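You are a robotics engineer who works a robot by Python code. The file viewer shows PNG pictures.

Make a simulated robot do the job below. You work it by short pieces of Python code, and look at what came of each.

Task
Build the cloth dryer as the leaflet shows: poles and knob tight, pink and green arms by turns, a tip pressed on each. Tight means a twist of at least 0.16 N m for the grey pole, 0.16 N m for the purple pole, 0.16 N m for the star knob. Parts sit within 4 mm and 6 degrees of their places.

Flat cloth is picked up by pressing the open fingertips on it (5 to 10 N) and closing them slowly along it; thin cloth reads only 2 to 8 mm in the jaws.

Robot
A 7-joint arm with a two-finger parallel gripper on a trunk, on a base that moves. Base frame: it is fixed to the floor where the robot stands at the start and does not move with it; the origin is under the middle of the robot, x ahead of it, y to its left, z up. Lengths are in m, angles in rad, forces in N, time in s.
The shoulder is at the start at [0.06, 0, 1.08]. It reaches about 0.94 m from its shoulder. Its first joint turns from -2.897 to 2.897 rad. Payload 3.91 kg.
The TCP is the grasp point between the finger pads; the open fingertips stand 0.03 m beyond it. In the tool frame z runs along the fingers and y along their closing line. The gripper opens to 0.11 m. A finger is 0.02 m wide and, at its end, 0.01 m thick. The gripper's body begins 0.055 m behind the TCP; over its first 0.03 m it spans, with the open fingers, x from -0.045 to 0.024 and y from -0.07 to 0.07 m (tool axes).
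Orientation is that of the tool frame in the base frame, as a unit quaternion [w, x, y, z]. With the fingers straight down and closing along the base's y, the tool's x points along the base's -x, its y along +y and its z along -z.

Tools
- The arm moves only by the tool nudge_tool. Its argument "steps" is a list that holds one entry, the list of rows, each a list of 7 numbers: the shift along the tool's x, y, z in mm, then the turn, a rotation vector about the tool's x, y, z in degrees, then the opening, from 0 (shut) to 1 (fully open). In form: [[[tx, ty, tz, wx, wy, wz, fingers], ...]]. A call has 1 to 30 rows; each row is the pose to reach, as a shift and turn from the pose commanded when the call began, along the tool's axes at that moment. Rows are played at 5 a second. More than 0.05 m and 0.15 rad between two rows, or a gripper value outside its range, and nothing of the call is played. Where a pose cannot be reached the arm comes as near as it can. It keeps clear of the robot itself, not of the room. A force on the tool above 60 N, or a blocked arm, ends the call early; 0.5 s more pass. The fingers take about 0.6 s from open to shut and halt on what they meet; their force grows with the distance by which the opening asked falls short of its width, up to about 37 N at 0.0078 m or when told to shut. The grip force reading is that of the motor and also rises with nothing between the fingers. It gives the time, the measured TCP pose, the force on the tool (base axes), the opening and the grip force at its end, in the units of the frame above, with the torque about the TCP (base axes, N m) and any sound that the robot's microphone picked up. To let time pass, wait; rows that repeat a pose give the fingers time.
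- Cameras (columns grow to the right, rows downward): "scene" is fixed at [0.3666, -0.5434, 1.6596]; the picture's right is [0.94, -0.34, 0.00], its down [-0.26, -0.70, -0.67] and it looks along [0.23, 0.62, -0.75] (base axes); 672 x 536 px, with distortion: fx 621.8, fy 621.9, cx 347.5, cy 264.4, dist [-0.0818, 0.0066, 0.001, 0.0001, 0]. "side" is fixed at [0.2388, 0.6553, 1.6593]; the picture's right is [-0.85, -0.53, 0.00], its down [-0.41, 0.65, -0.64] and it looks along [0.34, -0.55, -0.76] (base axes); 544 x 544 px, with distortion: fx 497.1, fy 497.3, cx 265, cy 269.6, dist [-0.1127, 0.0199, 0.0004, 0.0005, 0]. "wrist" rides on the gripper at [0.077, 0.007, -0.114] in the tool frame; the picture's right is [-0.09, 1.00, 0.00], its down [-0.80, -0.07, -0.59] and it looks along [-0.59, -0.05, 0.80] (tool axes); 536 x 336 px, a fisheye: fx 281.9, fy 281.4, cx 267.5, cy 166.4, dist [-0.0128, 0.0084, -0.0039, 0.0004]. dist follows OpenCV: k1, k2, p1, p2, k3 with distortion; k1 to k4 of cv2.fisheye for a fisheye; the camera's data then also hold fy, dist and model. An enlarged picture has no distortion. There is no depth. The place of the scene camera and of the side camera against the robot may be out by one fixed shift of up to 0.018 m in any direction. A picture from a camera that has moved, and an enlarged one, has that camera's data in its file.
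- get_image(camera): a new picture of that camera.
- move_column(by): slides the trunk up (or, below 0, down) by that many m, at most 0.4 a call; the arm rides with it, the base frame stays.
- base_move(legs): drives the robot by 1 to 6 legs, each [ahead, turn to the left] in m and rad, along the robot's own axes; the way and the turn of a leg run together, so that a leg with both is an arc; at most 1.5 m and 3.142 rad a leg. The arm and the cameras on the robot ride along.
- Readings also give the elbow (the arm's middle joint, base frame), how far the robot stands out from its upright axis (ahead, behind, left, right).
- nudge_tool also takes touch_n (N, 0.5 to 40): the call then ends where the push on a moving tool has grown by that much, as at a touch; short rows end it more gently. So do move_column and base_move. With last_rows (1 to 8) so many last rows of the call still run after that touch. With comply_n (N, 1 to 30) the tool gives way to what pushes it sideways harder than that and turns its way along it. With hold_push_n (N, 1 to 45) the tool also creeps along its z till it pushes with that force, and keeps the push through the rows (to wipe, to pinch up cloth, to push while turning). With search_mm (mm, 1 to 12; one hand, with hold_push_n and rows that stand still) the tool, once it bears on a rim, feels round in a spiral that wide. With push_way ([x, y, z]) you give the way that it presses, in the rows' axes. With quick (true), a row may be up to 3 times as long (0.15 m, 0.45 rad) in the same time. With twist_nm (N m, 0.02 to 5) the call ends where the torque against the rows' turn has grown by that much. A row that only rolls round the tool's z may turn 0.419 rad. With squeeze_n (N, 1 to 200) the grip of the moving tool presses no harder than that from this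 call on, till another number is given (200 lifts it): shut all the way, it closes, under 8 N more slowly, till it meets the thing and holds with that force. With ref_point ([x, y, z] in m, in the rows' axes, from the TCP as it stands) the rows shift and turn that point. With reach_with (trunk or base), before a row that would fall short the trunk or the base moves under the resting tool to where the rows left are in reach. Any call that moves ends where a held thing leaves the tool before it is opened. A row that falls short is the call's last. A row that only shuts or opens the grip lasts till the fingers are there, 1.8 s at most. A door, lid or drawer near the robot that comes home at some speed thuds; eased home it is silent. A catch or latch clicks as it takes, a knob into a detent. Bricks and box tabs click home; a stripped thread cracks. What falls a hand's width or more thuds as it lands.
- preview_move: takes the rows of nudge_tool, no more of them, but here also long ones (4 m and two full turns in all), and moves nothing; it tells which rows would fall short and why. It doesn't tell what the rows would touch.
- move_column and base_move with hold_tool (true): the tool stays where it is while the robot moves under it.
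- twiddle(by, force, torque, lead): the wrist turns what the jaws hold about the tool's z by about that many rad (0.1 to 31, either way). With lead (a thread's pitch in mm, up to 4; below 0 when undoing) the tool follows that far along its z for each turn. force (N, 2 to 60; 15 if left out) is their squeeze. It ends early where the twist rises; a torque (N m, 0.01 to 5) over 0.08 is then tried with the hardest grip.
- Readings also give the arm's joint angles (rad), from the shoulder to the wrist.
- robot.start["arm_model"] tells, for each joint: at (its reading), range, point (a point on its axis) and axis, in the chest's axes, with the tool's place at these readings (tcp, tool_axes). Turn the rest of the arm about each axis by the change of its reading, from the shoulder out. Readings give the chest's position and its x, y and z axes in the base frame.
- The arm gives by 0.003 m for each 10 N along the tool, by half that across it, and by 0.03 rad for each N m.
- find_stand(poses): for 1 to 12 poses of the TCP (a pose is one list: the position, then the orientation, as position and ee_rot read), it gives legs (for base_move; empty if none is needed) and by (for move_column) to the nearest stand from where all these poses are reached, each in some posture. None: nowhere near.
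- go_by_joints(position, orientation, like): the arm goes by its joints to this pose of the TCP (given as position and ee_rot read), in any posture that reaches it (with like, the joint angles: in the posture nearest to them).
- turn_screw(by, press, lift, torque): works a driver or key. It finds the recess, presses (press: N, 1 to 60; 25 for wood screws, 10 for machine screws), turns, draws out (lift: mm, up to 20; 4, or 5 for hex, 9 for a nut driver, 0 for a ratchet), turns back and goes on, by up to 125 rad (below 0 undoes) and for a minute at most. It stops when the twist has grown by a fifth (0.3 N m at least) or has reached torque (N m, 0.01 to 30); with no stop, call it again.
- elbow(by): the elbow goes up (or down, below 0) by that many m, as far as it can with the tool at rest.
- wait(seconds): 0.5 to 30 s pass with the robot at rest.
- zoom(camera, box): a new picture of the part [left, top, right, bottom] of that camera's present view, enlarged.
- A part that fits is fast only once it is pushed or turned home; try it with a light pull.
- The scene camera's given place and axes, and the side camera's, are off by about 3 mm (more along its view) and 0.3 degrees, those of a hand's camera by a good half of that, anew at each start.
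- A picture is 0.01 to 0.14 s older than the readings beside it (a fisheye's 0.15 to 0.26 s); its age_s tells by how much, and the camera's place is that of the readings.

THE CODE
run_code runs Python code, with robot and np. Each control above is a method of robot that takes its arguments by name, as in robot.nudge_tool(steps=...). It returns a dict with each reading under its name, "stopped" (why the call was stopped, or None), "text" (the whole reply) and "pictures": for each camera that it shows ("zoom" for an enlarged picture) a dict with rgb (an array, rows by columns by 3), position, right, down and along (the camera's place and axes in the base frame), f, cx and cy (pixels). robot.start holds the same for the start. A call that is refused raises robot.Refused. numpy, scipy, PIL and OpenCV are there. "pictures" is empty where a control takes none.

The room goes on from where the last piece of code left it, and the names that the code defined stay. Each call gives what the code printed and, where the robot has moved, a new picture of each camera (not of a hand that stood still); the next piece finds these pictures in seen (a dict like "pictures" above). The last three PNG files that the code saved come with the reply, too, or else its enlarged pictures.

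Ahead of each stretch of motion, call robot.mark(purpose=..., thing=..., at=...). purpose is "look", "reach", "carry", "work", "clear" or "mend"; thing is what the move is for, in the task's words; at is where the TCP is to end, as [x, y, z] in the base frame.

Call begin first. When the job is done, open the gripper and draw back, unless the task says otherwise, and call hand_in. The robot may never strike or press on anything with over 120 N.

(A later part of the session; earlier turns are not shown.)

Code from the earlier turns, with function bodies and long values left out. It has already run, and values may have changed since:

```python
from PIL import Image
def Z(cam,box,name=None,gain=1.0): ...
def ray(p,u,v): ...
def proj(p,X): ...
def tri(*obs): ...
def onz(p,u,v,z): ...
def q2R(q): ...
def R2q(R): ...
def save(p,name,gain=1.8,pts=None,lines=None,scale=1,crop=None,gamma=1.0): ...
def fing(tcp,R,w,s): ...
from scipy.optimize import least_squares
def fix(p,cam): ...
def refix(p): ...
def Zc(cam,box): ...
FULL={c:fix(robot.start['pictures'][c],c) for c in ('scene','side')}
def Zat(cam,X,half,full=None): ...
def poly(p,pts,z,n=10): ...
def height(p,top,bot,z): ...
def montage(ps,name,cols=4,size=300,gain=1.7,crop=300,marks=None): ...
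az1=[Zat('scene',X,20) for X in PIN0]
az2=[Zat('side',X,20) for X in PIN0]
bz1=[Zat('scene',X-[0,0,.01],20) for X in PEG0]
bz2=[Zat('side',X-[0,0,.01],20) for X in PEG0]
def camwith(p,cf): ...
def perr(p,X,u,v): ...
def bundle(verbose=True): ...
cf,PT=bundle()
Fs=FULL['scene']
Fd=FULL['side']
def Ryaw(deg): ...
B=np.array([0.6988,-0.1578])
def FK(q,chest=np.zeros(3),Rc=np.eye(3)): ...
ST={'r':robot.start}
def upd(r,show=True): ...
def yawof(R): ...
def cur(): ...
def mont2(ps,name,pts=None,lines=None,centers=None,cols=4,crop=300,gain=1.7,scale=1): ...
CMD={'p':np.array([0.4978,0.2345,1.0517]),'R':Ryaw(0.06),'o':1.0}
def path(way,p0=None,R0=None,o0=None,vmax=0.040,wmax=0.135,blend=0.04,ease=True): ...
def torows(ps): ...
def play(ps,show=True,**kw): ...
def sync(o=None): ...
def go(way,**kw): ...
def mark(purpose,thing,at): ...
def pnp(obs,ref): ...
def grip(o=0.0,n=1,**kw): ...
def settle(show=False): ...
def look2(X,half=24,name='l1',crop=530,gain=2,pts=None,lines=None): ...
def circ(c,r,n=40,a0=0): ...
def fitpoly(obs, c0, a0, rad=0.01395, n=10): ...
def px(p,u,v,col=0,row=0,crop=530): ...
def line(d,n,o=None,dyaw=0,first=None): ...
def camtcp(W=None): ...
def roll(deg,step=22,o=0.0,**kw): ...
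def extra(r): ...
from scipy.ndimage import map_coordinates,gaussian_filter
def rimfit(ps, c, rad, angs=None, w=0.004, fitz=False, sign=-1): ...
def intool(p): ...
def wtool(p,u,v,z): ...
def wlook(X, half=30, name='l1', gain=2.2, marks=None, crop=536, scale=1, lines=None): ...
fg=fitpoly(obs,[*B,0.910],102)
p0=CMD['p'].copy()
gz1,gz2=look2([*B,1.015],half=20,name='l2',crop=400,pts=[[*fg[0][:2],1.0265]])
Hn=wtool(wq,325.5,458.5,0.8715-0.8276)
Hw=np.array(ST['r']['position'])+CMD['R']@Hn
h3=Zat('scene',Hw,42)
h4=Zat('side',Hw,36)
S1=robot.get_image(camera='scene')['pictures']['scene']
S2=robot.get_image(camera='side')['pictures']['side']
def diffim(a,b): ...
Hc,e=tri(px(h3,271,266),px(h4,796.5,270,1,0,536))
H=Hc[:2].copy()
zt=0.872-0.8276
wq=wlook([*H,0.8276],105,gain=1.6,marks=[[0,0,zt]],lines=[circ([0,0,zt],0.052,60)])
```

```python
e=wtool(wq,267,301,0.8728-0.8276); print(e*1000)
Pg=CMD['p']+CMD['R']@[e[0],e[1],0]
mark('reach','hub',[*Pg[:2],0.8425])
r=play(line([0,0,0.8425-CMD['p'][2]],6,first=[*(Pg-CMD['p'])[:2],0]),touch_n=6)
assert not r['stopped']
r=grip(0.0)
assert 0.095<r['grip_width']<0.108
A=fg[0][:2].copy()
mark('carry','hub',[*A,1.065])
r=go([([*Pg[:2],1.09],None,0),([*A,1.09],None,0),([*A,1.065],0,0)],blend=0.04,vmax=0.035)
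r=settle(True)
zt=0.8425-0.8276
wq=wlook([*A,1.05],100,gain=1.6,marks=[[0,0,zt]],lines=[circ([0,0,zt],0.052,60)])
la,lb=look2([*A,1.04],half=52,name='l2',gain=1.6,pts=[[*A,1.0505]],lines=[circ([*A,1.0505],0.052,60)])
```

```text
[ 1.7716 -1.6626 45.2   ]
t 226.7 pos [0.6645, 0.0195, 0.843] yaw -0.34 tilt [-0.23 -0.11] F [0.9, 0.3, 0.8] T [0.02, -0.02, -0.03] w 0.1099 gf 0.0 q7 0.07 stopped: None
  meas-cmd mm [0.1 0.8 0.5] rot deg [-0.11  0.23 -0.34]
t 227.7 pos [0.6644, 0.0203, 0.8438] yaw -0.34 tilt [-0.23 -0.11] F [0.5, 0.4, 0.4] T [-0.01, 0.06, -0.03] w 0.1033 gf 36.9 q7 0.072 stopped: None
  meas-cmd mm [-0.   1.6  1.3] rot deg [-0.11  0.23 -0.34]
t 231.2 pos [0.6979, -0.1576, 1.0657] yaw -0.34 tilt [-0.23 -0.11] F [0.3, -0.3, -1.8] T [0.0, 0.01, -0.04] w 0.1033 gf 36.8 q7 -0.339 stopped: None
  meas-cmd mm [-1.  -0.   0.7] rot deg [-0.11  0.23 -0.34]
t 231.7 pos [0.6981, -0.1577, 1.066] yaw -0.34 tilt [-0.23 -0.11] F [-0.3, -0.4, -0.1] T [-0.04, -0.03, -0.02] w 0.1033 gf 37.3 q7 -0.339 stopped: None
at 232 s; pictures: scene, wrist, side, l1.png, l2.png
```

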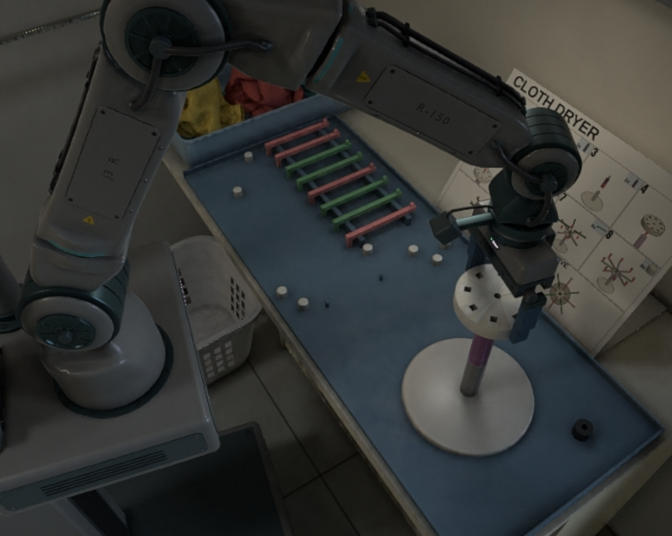

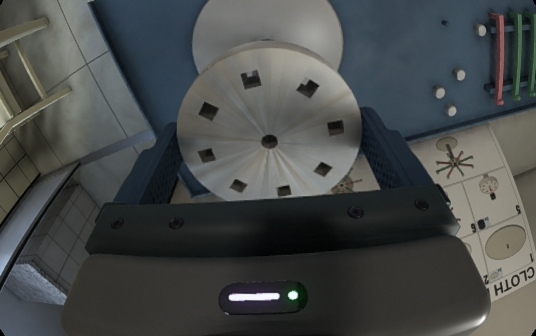

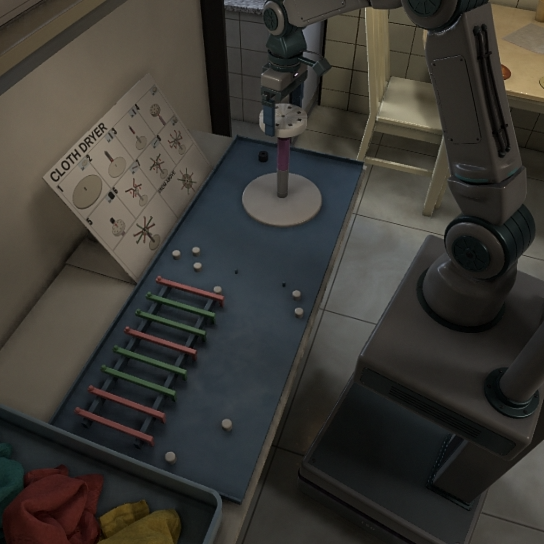

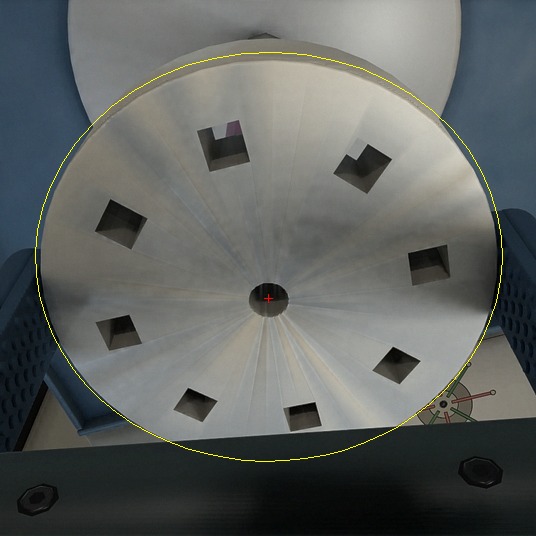

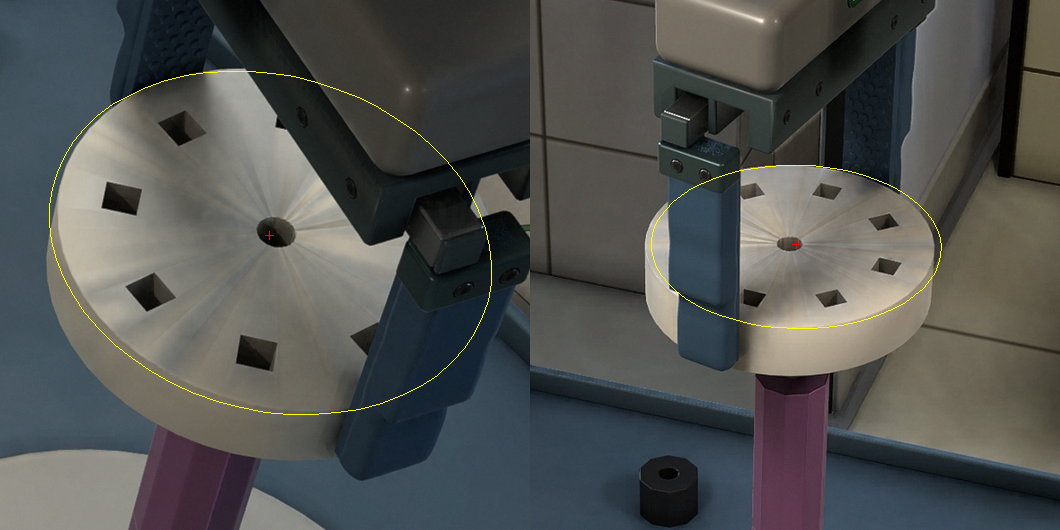

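```python
Hc,e=tri(px(la,275.5,232),px(lb,790,243.5,1)); print(Hc,e)
print(onz(*px(gz1,224.5,115.5),1.0264),onz(*px(gz1,224.5,115.5),1.0274))
print(poly(gz1,[np.array(x)+gz1['off'] for x in [(136,201),(61,226),(21,286),(32,349),(291,273),(311,347)]],0.9946))
d=np.array([0.6990,-0.1574])-Hc[:2]; print(d*1000)
mark('carry','hub',CMD['p']+[d[0],d[1],-.037])
z0=ST['r']['position'][2]
ps=line([0,0,-.001],2,first=[*d,0]); ps=[ps[0]]+line([0,0,-.042],16,first=[*d,0])
r=play(ps,touch_n=5)
print((z0-r['position'][2])*1000)
la,lb=look2([*A,1.02],half=52,name='l2',gain=1.6,pts=[[*A,1.0136]],lines=[circ([*A,1.0136],0.052,60)])
```

```text
[ 0.7011 -0.1571  1.0503] [0.1936 0.1936]
[ 0.6995 -0.1569  1.0264] [ 0.699  -0.1575  1.0274]
(array([ 0.6993, -0.1571]), np.float64(0.013960693598490066), np.float64(0.11131569109254814))
[-2.1139 -0.3111]
t 235.5 pos [0.6965, -0.1575, 1.031] yaw -0.34 tilt [-0.23 -0.11] F [0.2, -0.1, 0.5] T [-0.01, 0.05, 0.01] w 0.1033 gf 36.7 q7 -0.342 stopped: stopped in row 17: the force on the tool changed by as much as was asked; the commanded pose now lies on the row's line, as far along as the tool got
time_s: 235.5
position: [0.6965, -0.1575, 1.031]
ee_rot: [-0.002, 0.003, 1.0, -0.001]
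force: [0.2, -0.1, 0.5]
torque: [-0.01, 0.05, 0.01]
grip_width: 0.1033
grip_force: 36.7
joint angles: [0.258, 0.442, -0.073, 1.747, 0.035, 0.956, -0.342]
elbow: [0.4087, -0.0535, 1.408]
joints allow a turn about the tool's z of: [4.189, -3.491]
trunk travel left (down, up): [-0.525, 0.085]
robot x, y, heading: [0.1574, 0.0011, 0.002]
stands out: [0.594, 0.25, 0.258, 0.258]
chest position: [0.1585, -0.0015, 1.0816]
chest axes: [[1.0, -0.0021, -0.0001], [0.0021, 1.0, 0.0], [0.0001, 0.0, 1.0]]
stopped in row 17: the force on the tool changed by as much as was asked; the commanded pose now lies on the row's line, as far along as the tool got
35.00000000000014
at 236 s; pictures: scene, wrist, side, l2.png
```

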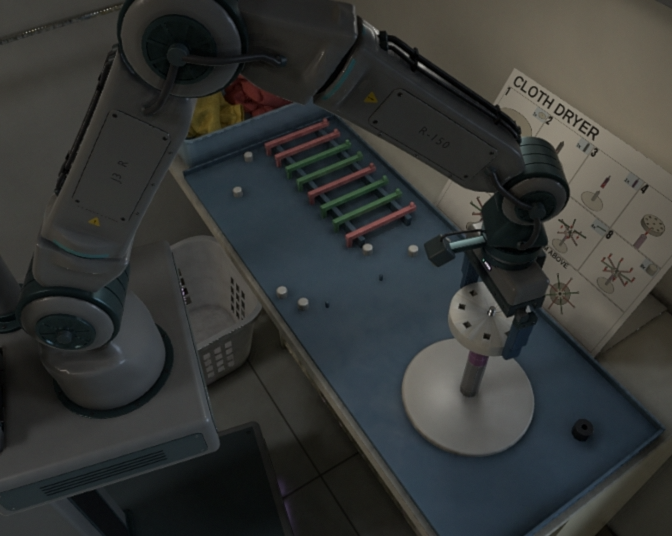

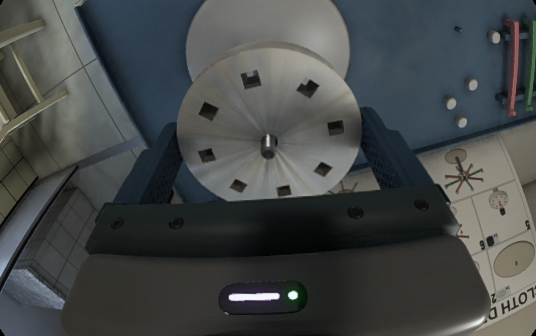

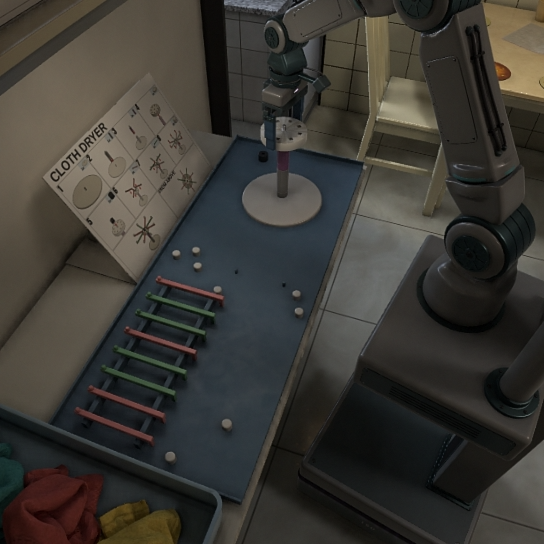

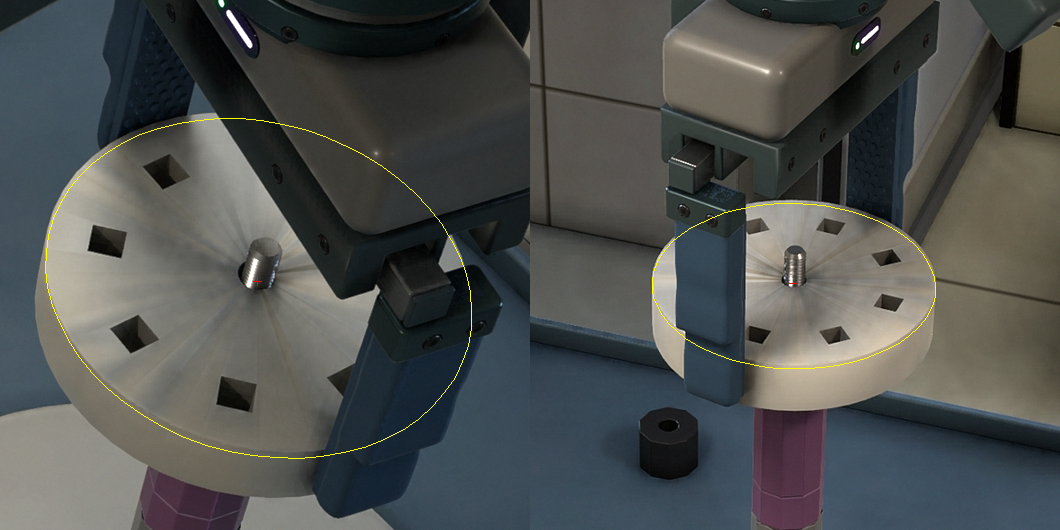

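```python
CMD['yaw']=0.0; CMD['R']=Ryaw(0); CMD['p']=np.array([0.6968,-0.1578,1.0303])
mark('clear','hub',[*CMD['p'][:2],1.09])
r=grip(1.0)
K=PT['knob'][:2].copy()
p0=CMD['p'].copy()
mark('reach','star knob',[*K,0.8435])
r=go([([*p0[:2],1.095],0,1.0),([*K,1.095],40,0.45),([*K,0.872],51.3,0.45)],blend=0.028)
r=settle(True); print(r['joint angles'])
zt=0.872-0.8272
wq=wlook([*K,0.8272],32,gain=3,marks=[[0,0,zt]],lines=[circ([0,0,zt],0.0137,10)])
la,lb=look2([*A,1.02],half=52,name='l2',gain=1.6,pts=[[*A,1.027]],lines=[circ([*A,1.0136],0.052,60)])
```

```text
t 235.8 pos [0.6965, -0.1573, 1.0308] yaw -0.34 tilt [-0.23 -0.11] F [0.1, -2.0, 0.3] T [-0.02, -0.04, -0.02] w 0.11 gf 0.0 q7 -0.342 stopped: None
  meas-cmd mm [-0.3  0.5  0.5] rot deg [-0.11  0.23 -0.34]
t 239.3 pos [0.8296, -0.2714, 0.8707] yaw 51.34 tilt [0.31 0.15] F [0.3, 0.6, 0.5] T [-0.02, 0.02, 0.0] w 0.0495 gf 0.0 q7 -1.269 stopped: None
  meas-cmd mm [ 2.4  2.2 -1.3] rot deg [ 0.15 -0.31  0.04]
t 239.8 pos [0.8297, -0.2715, 0.8708] yaw 51.18 tilt [0.31 0.15] F [-1.0, 1.5, -0.1] T [0.0, 0.01, 0.01] w 0.0495 gf 0.1 q7 -1.267 stopped: None
[0.461, 1.07, 0.089, 1.063, -0.087, 1.009, -1.267]
at 240 s; pictures: scene, wrist, side, l1.png, l2.png
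```

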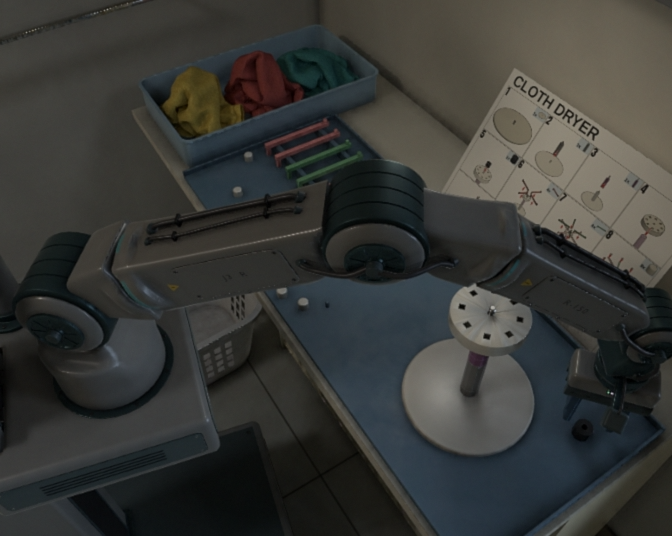

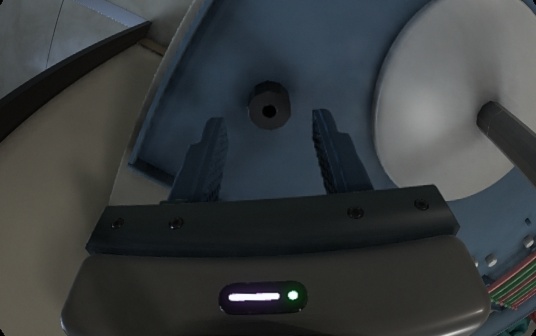

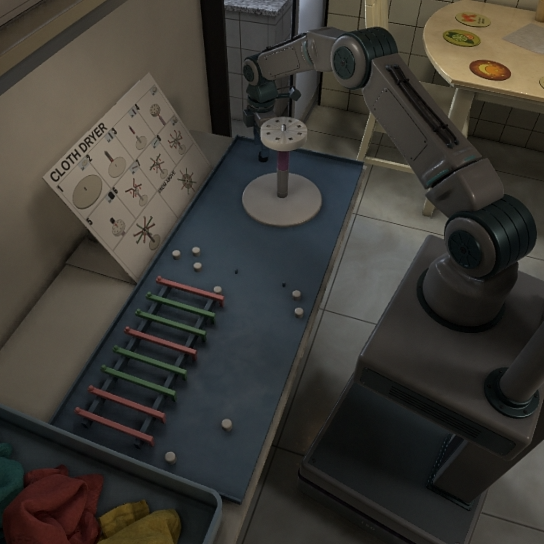

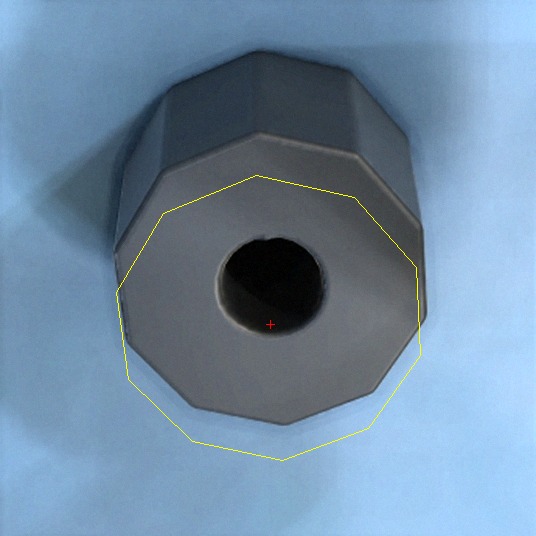

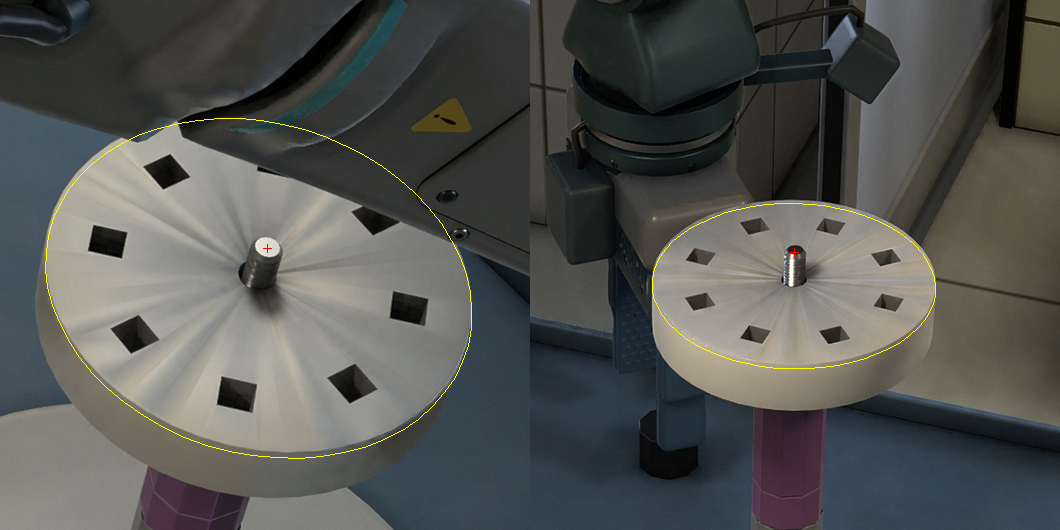

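```python
def armpts():
    r=ST['r']; return FK(r['joint angles'],np.array(r['chest position']),np.array(r['chest axes']).T)[2]
pts=armpts(); seg=np.linspace(pts[4],pts[5],50)
obst=np.vstack([circ([*A,1.015],0.052,60),[[*A,1.028]]])
print('forearm axis to hub',np.min(np.linalg.norm(seg[:,None]-obst[None],axis=2)))
assert np.min(np.linalg.norm(seg[:,None]-obst[None],axis=2))>0.10
stud=tri(px(la,267,246),px(lb,794.5,249,1)); print('stud',stud)
kp=[(258,133),(358,153),(419,228),(425,318),(376,392),(286,425),(193,407),(128,343),(116,256),(163,172)]
for z in (.040,.042,.044): print(z,poly(intool(wq),kp,z))
e=wtool(wq,271.5,286,0.0425); print(e*1000)
Pg=CMD['p']+CMD['R']@[e[0],e[1],0]
r=play(line([0,0,0.845-CMD['p'][2]],5,first=[*(Pg-CMD['p'])[:2],0],o=0.42),touch_n=6)
assert not r['stopped']
r=grip(0.0)
assert 0.02<r['grip_width']<0.03
A=stud[0][:2].copy()
mark('carry','star knob',[*A,1.069])
r=go([([*Pg[:2],1.09],None,0),([*A,1.09],105,0),([*A,1.069],105,0)],blend=0.035)
r=settle(True)
la,lb=look2([*A,1.035],half=24,name='l2',gain=2.5,pts=[stud[0]],lines=[circ([*A,1.033],0.0137,10,105)])
wq=wlook([*A,1.05],36,gain=3,marks=[[0,0,0.0155]],lines=[circ([0,0,0.0155],0.0137,10)])
```

```text
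forearm axis to hub 0.12081451331087914
stud (array([ 0.6989, -0.1576,  1.0282]), array([0.2813, 0.2813]))
0.04 (array([0.0059, 0.0006]), np.float64(0.013346065946606922), np.float64(-0.40676932650656283))
0.042 (array([0.0049, 0.0006]), np.float64(0.013518607199956434), np.float64(-0.40676932650655134))
0.044 (array([0.004 , 0.0005]), np.float64(0.013691148453306047), np.float64(-0.4067693265065484))
[ 4.7149  0.517  42.5   ]
t 241.3 pos [0.8238, -0.2762, 0.8448] yaw 51.18 tilt [0.31 0.15] F [-0.5, -0.3, -0.2] T [0.03, -0.02, 0.03] w 0.0459 gf 0.1 q7 -1.276 stopped: None
  meas-cmd mm [-0.   0.8 -0.2] rot deg [ 0.15 -0.31 -0.12]
t 241.9 pos [0.8238, -0.2763, 0.8447] yaw 51.18 tilt [0.31 0.15] F [-0.8, 0.8, -1.0] T [0.01, 0.02, 0.0] w 0.0265 gf 37.5 q7 -1.276 stopped: None
  meas-cmd mm [-0.   0.7 -0.3] rot deg [ 0.15 -0.31 -0.12]
t 245.0 pos [0.6993, -0.1572, 1.0679] yaw 104.79 tilt [0.21 0.27] F [0.4, 0.2, 0.4] T [0.03, -0.02, 0.01] w 0.0265 gf 37.4 q7 -2.018 stopped: None
  meas-cmd mm [ 0.4  0.4 -1.1] rot deg [ 0.27 -0.21 -0.21]
t 245.5 pos [0.6996, -0.1574, 1.068] yaw 104.70 tilt [0.21 0.27] F [-0.1, -0.2, -1.3] T [0.01, -0.02, 0.01] w 0.0265 gf 37.7 q7 -2.018 stopped: None
at 245 s; pictures: scene, wrist, side, l2.png, l1.png
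```

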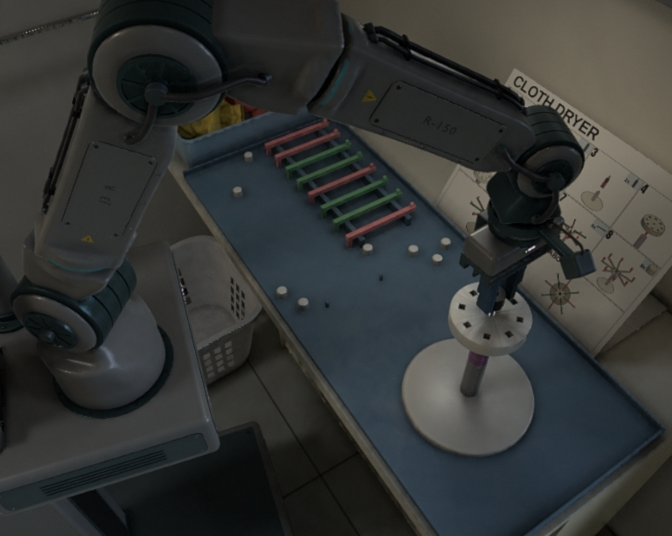

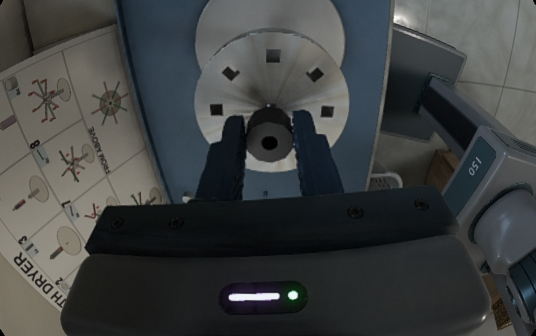

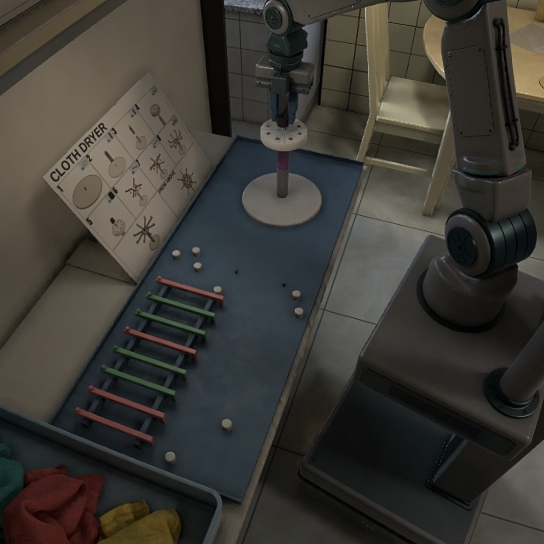

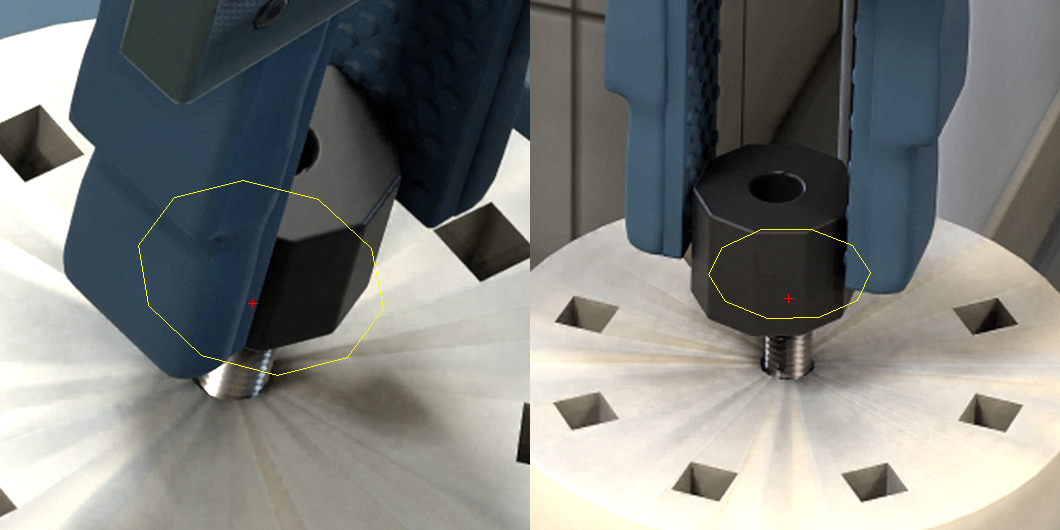

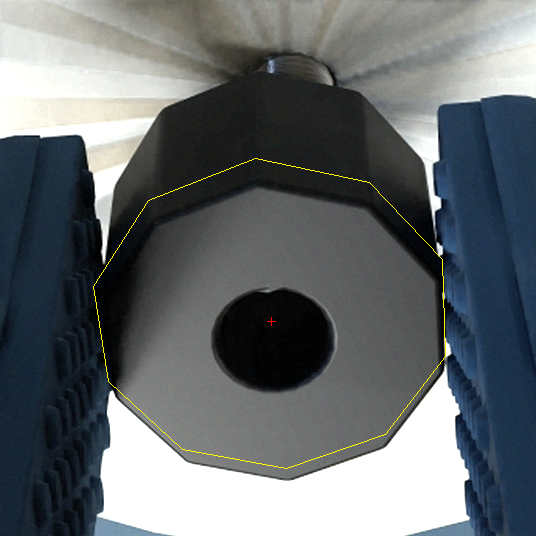

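```python
obs=[px(la,*x) for x in [(292,241),(357,226),(399,180)]]+[px(lb,*x,1) for x in [(712,218),(751,233),(803,234),(695,192)]]
fk=fitpoly(obs,[A[0]+.001,A[1]+.003,1.0515],105,0.0137); print(fk)
obs=[px(la,*x) for x in [(266,349),(331,334)]]+[px(lb,*x,1) for x in [(711,319),(750,335),(801,335)]]
fk2=fitpoly(obs,[A[0]+.001,A[1]+.003,1.032],105,0.0137); print(fk2)
kp=[(258,185),(366,204),(444,277),(446,373),(386,446),(289,480),(187,462),(113,393),(101,300),(155,220)]
for z in (.016,.018,.020): print(z,poly(intool(wq),kp,z))
d=A-(fk[0][:2]+fk2[0][:2])/2; print(d*1000)
mark('work','star knob',CMD['p']+[d[0],d[1],-.012])
z0=ST['r']['position'][2]
ps=line([*d,0],2)+line([0,0,-.016],10,first=[*d,0])
r=play(ps,touch_n=4,show=True)
print((z0-r['position'][2])*1000)
la,lb=look2([*A,1.03],half=24,name='l2',gain=2.5,pts=[stud[0]],lines=[circ([*A,fk[0][2]-z0+r['position'][2]],0.0137,10,105)])
```

```text
(array([  0.6994,  -0.1532,   1.0512, 103.4035]), np.float64(0.35298229583360136), [4, 5, 6, 9, 0, 1, 8])
(array([  0.6997,  -0.1534,   1.0319, 104.92  ]), np.float64(0.3204049158467795), [4, 5, 9, 0, 1])
0.016 (array([-0.0019,  0.0001]), np.float64(0.013477263918015117), np.float64(0.13630074181365273))
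0.018 (array([-0.0031, -0.    ]), np.float64(0.013683495959606778), np.float64(0.13630074181366872))
0.02 (array([-0.0043, -0.0001]), np.float64(0.01388972800119845), np.float64(0.13630074181365406))
[-0.6842 -4.3239]
t 248.2 pos [0.6989, -0.1606, 1.0593] yaw 104.70 tilt [0.14 0.18] F [-0.1, -0.8, 0.1] T [0.01, 0.02, 0.01] w 0.0265 gf 36.4 q7 -2.021 stopped: stopped in row 11: the force on the tool changed by as much as was asked; the commanded pose now lies on the row's line, as far along as the tool got
time_s: 248.2
position: [0.6989, -0.1606, 1.0593]
ee_rot: [-0.002, 0.792, -0.611, 0.0]
force: [-0.1, -0.8, 0.1]
torque: [0.01, 0.02, 0.01]
grip_width: 0.0265
grip_force: 36.4
joint angles: [0.586, 0.431, 0.342, 1.705, -0.159, 1.031, -2.021]
elbow: [0.3849, -0.099, 1.411]
joints allow a turn about the tool's z of: [5.934, -1.745]
trunk travel left (down, up): [-0.525, 0.085]
robot x, y, heading: [0.1574, 0.0011, 0.002]
stands out: [0.6, 0.25, 0.258, 0.263]
chest position: [0.1585, -0.0015, 1.0816]
chest axes: [[1.0, -0.002, -0.0001], [0.002, 1.0, 0.0], [0.0001, 0.0, 1.0]]
stopped in row 11: the force on the tool changed by as much as was asked; the commanded pose now lies on the row's line, as far along as the tool got
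8.700000000000152
at 248 s; pictures: scene, wrist, side, l2.png
```

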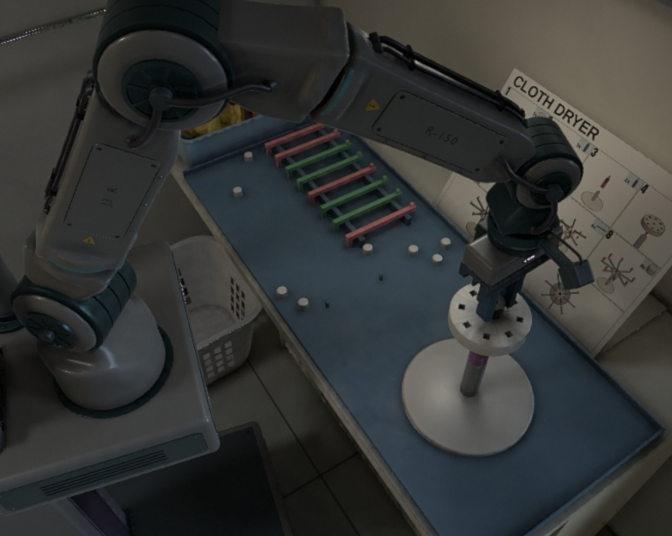

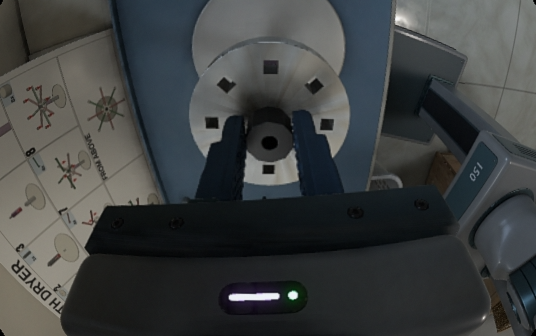

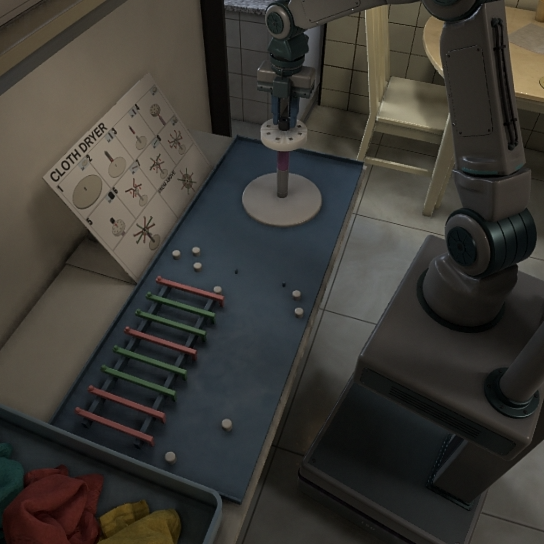

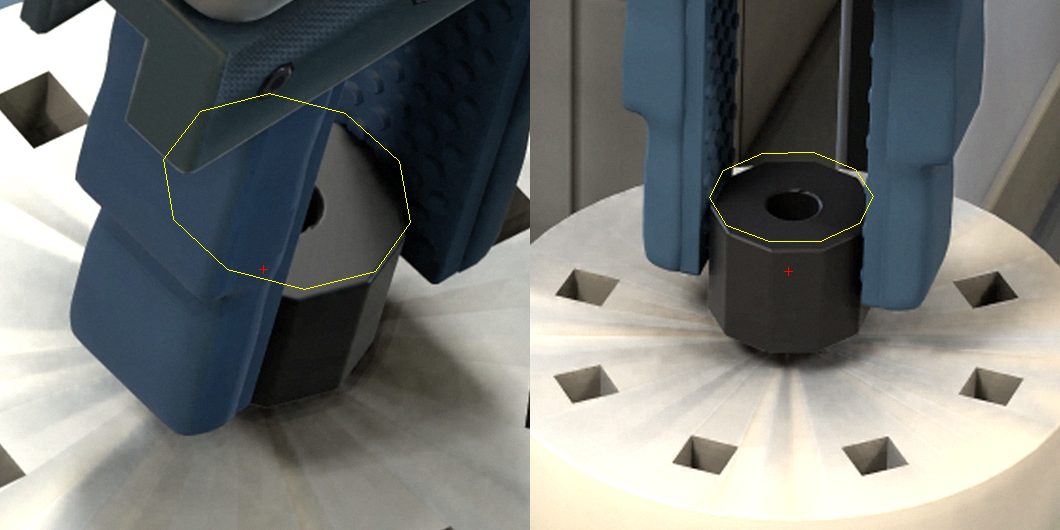

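```python
n=26
rows=[[0,0,0,0,0,float(216*(i+1)/n),0] for i in range(n)]
r=upd(robot.nudge_tool(steps=[rows],ref_point=[-0.0033,0,0],hold_push_n=5,twist_nm=0.3)); print(extra(r))
CMD['yaw']-=216; sync(0)
if not r['stopped']:
    r=upd(robot.nudge_tool(steps=[[[0,0,0,0,0,0,0.34],[-3.3,0,0,0,0,0,0.34],[-3.3,0,0,0,0,0,0.34]]])); sync(0.34)
    r=settle(True); sync()
wq=wlook([*A,1.04],36,gain=3,marks=[[0,0,0.018]],lines=[circ([0,0,0.018],0.0137,10)])
la,lb=look2([*A,1.03],half=24,name='l2',gain=2.5,lines=[circ([*A,1.040],0.0137,10,105)])
```

```text
t 253.8 pos [0.6981, -0.1562, 1.0581] yaw -111.19 tilt [0. 0.] F [2.1, 0.9, 4.7] T [0.01, 0.09, 0.03] w 0.0265 gf 37.4 q7 1.456 stopped: None
['joint angles: [-0.007, 0.438, -0.419, 1.71, 0.204, 1.035, 1.456]', "joints allow a turn about the tool's z of: [2.269, -5.411]"]
t 255.1 pos [0.6971, -0.16, 1.0556] yaw -111.35 tilt [0. 0.] F [-0.1, 0.8, -0.7] T [0.0, -0.01, -0.01] w 0.0377 gf 0.0 q7 1.449 stopped: None
t 255.6 pos [0.6975, -0.1592, 1.0556] yaw -111.19 tilt [0. 0.] F [-0.2, -0.6, 1.1] T [-0.03, 0.03, 0.03] w 0.0377 gf 0.1 q7 1.449 stopped: None
at 256 s; pictures: scene, wrist, side, l1.png, l2.png
```

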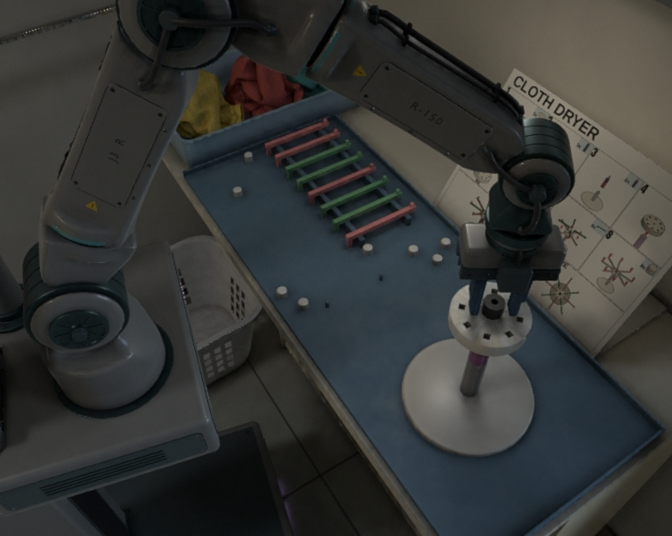

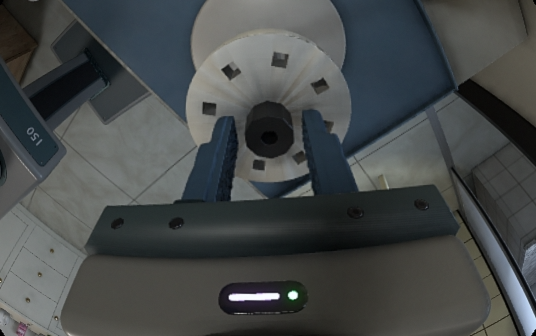

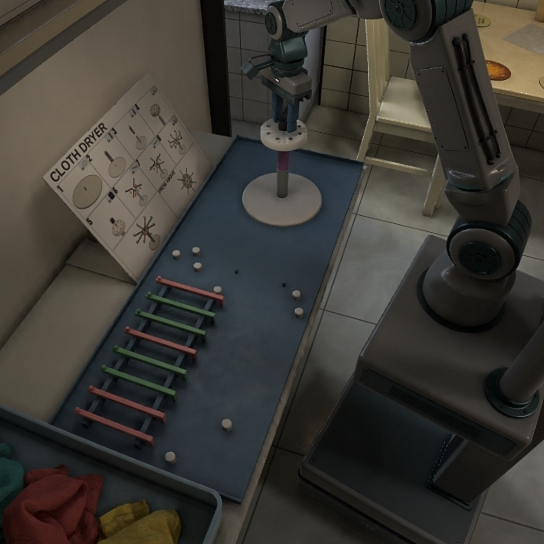

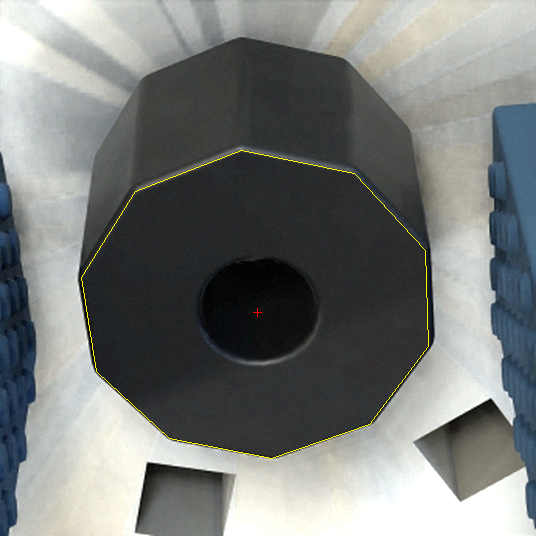

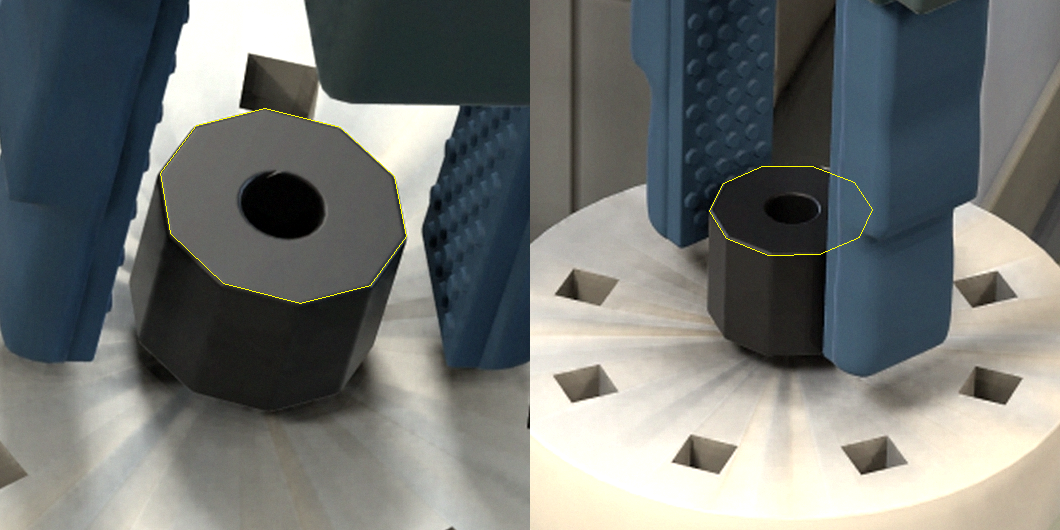

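```python
for k in range(3):
    r=upd(robot.twiddle(by=28 if k==0 else 14,force=15,torque=0.24,lead=1.25)); print(extra(r)); sync(r['grip_width']/0.11)
    if r['stopped'] or r['position'][2]<1.0485: break
wq=wlook([*A,1.035],36,gain=3,marks=[[0,0,0.018]],lines=[circ([0,0,0.018],0.0137,10)])
la,lb=look2([*A,1.03],half=24,name='l2',gain=2.5,lines=[circ([*A,1.0344],0.0137,10,105)])
```

```text
t 323.3 pos [0.6974, -0.1579, 1.0505] yaw 137.65 tilt [ 0.24 -0.34] F [0.3, -0.9, -0.1] T [0.02, 0.0, 0.0] w 0.0422 gf 0.1 q7 3.011 stopped: None
['mean force: [-0.09, -0.05, -0.31]', 'joint angles: [-0.471, 0.695, -1.148, 1.726, 0.681, 1.176, 3.011]', 'fingers rolled: 20.769', 'strokes: 8']
t 353.1 pos [0.6984, -0.1591, 1.0531] yaw -121.08 tilt [ 0.06 -0.1 ] F [0.8, -0.2, -0.5] T [0.03, -0.01, 0.02] w 0.0426 gf 0.0 q7 1.504 stopped: the twist at the wrist rose to the torque asked for
['mean force: [0.16, 0.38, 0.11]', 'joint angles: [-0.192, 0.496, -0.681, 1.719, 0.351, 1.049, 1.504]', 'fingers rolled: 1.92', 'strokes: 4', 'stopped: the twist at the wrist rose to the torque asked for']
at 353 s; pictures: scene, wrist, side, l1.png, l2.png
```

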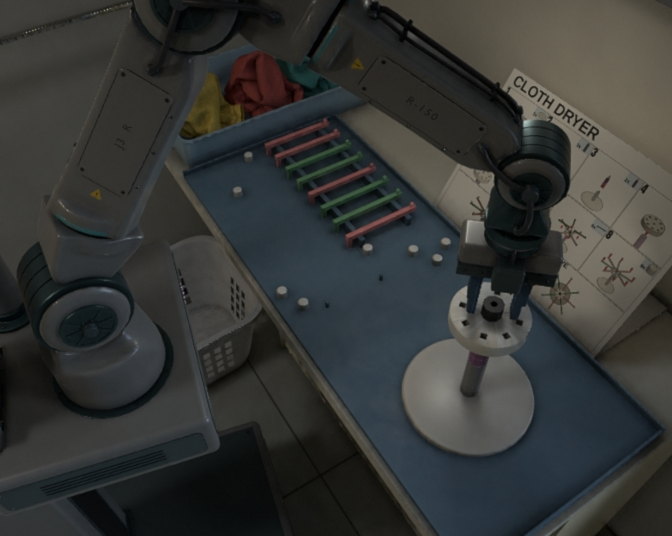

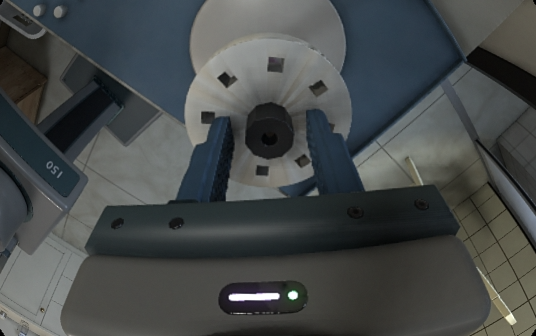

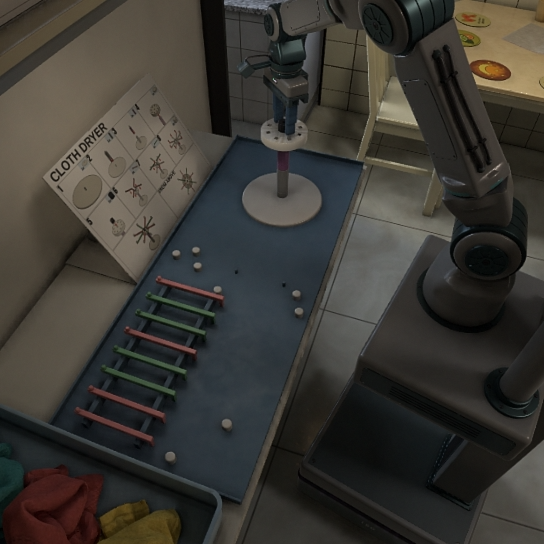

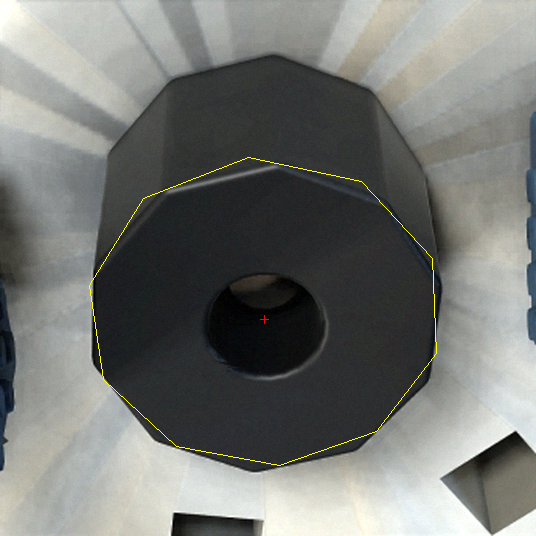

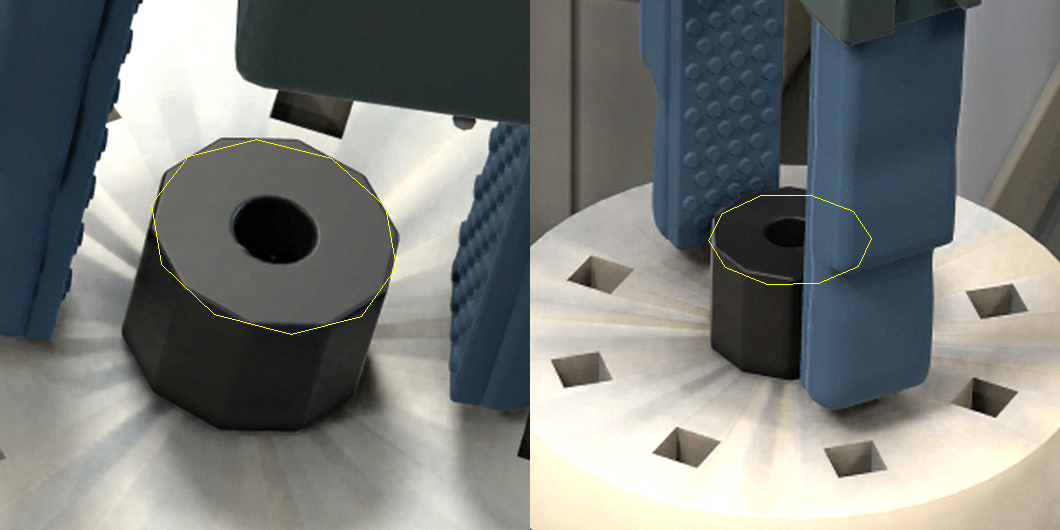

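```python
kp=[(279,166),(388,203),(441,283),(430,382),(358,452),(254,472),(154,441),(93,364),(92,275),(168,190)]
c,rr,a=poly(intool(wq),kp,0.018); print(c,rr,a)
def hubfit(obs,c0,a0,rs=0.037):
    def pts(x): return circ(x[:3],x[4],8,x[3])[:-1]
    x0=np.r_[c0,a0,rs]
    ks=[int(np.argmin(np.linalg.norm(proj(p,pts(x0))-[u,v],axis=1))) for p,u,v in obs]
    r=least_squares(lambda x:np.concatenate([perr(p,pts(x)[k],u,v) for (p,u,v),k in zip(obs,ks)]),x0,x_scale=[1e-3]*3+[1,1e-3])
    return r.x,np.abs(r.fun).max(),ks
mark('work','star knob',CMD['p'])
r=upd(robot.nudge_tool(steps=[[[0,0,0,0,0,a,0.36],[0,0,0,0,0,a,0.0],[0,0,0,0,0,a,0.0]]]))
y0=yawof(q2R(r['ee_rot'])); print('closed torque',r['torque'])
r=upd(robot.nudge_tool(steps=[[[0,0,0,0,0,0.7*(i+1),0] for i in range(20)]],twist_nm=0.22)); print(extra(r))
print('turned',y0-yawof(q2R(r['ee_rot'])))
r=settle(True); print(r['text'])
sync(0)
```

```text
[-0.0006  0.    ] 0.013822583849751015 8.430169745487937
t 354.0 pos [0.6983, -0.1588, 1.053] yaw -129.59 tilt [ 0.15 -0.05] F [1.1, -0.7, 0.5] T [-0.01, -0.04, 0.18] w 0.0266 gf 36.8 q7 1.635 stopped: None
closed torque [-0.01, -0.04, 0.18]
t 361.4 pos [0.6988, -0.159, 1.053] yaw -142.66 tilt [-0.04  0.11] F [-0.3, -0.9, 0.5] T [0.0, -0.01, 0.36] w 0.0268 gf 36.8 q7 1.838 stopped: None
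['joint angles: [-0.244, 0.522, -0.761, 1.716, 0.405, 1.068, 1.838]', "joints allow a turn about the tool's z of: [1.745, -6.109]"]
turned 13.073383365388963
t 361.9 pos [0.6985, -0.1589, 1.053] yaw -143.17 tilt [0.11 0.04] F [0.8, -0.2, -0.2] T [0.02, -0.05, 0.37] w 0.0268 gf 36.8 q7 1.845 stopped: None
time_s: 361.9
position: [0.6985, -0.1589, 1.053]
ee_rot: [0.0, 0.949, 0.316, 0.001]
force: [0.8, -0.2, -0.2]
mean force: [1.23, -0.3, 0.15]
torque: [0.02, -0.05, 0.37]
grip_width: 0.0268
grip_force: 36.8
joint angles: [-0.246, 0.52, -0.763, 1.719, 0.405, 1.065, 1.845]
elbow: [0.4326, 0.0271, 1.398]
trunk travel left (down, up): [-0.525, 0.085]
robot x, y, heading: [0.1575, 0.0012, 0.002]
stands out: [0.632, 0.25, 0.258, 0.258]
chest position: [0.1586, -0.0015, 1.0817]
chest axes: [[1.0, -0.002, -0.0002], [0.002, 1.0, 0.0], [0.0002, 0.0, 1.0]]
at 362 s; pictures: scene, wrist, side
```

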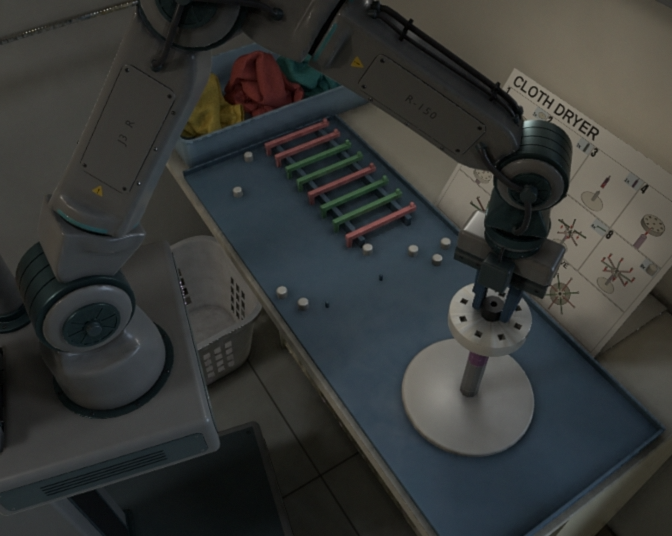

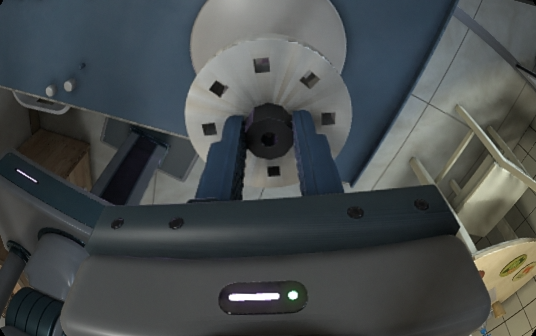

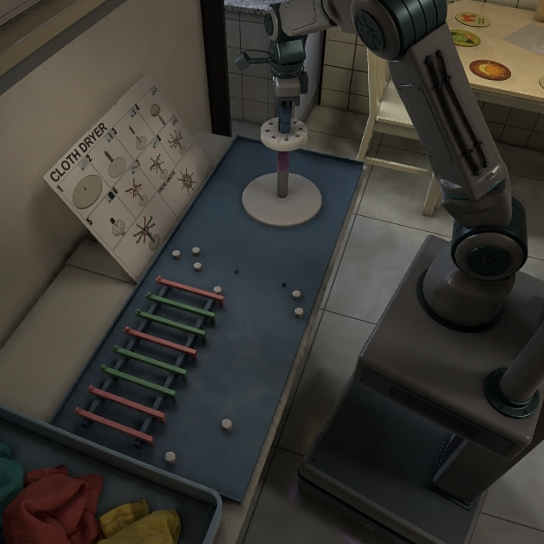

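```python
pins=np.array([PT['pin%d'%i] for i in range(8)])
rd=pins[-1]-pins[0]; rackang=np.degrees(np.arctan2(rd[1],rd[0]))-90; print(rackang,np.linalg.norm(rd)/7)
def mk(p,u,v,k): return (p,u+(186 if k==0 else 122),v+(119 if k==0 else 122))
# arm 0 corners: peg bottom (near end, -y side) in scene; (near end,+y side) in side
def armpt(c,ang,l,w,z):
    a=np.radians(ang); return np.array([c[0]+l*np.cos(a)-w*np.sin(a),c[1]+l*np.sin(a)+w*np.cos(a),c[2]+z])
def res(x):
    c=x[:3]; s=x[3]; hp=x[4]; ang=x[5]; r=[]
    for i,(A1,A2) in enumerate([([(130,236),(160,259),(204,238)],[(146,224),(188,236),(206,208)]),([(131,237),(160,260),(202,239)],[(136,224),(179,236),(197,208)]),([(139,236),(167,257),(208,236)],[(150,222),(194,234),(212,204)]),([(129,240),(156,261),(196,241)],[(158,205),(204,218),(223,186)])]):
        ci=c+pins[i]-pins[0]
        for (l,w),uv in zip([(-s,s),(-s,-s),(s,-s)],A1): r.append(perr(mk(bz1[i],*uv,0)[0],armpt(ci,ang,l,w,0),*mk(bz1[i],*uv,0)[1:]))
        for (l,w),uv in zip([(s,s),(-s,s),(-s,-s)],A2): r.append(perr(mk(bz2[i],*uv,1)[0],armpt(ci,ang,l,w,0),*mk(bz2[i],*uv,1)[1:]))
    r.append([(ang-rackang)*3,(hp-.018)*1000])
    return np.concatenate(r)
rr=least_squares(res,[0.636,0.192,0.811,0.004,0.018,rackang],x_scale=[1e-3]*5+[1]); print(rr.x,np.abs(rr.fun).max())
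peg0=rr.x[:3]; v=pins[0]-peg0; print(np.linalg.norm(v[:2]),np.degrees(np.arctan2(v[1],v[0])))
def box(c,ang,l0,l1,w,z0,z1):
    q=lambda z:np.array([armpt(c,ang,l,ww,z) for l,ww in [(l0,-w),(l1,-w),(l1,w),(l0,w),(l0,-w)]])
    return [q(z0),q(z1)]+[np.array([a,b]) for a,b in zip(q(z0)[:4],q(z1)[:4])]
def armlines(c,ang):  # c: centre of the peg's end
    return box(c,ang,-.004,.004,.004,0,.018)+box(c,ang,-.005,.145,.005,.018,.028)
L=armlines(peg0,rackang)
mont2([bz1[0],bz2[0],az1[0],az2[0]],'l1',lines=[L]*4)
t1=Zc('scene',[130,40,390,190]); save(t1,'l2',2)
print('tub rim',tri((Fs,186,143),(Fd,219,497)))
```

```text
12.455698608622711 0.044969512041667666
[ 0.6365  0.1925  0.8096  0.0034  0.018  12.4823] 0.9371560020737969
0.13983918609999624 12.427342909358513
tub rim (array([0.406 , 0.5209, 0.8711]), array([0.3747, 0.3747]))
at 362 s; pictures: l1.png, l2.png
```

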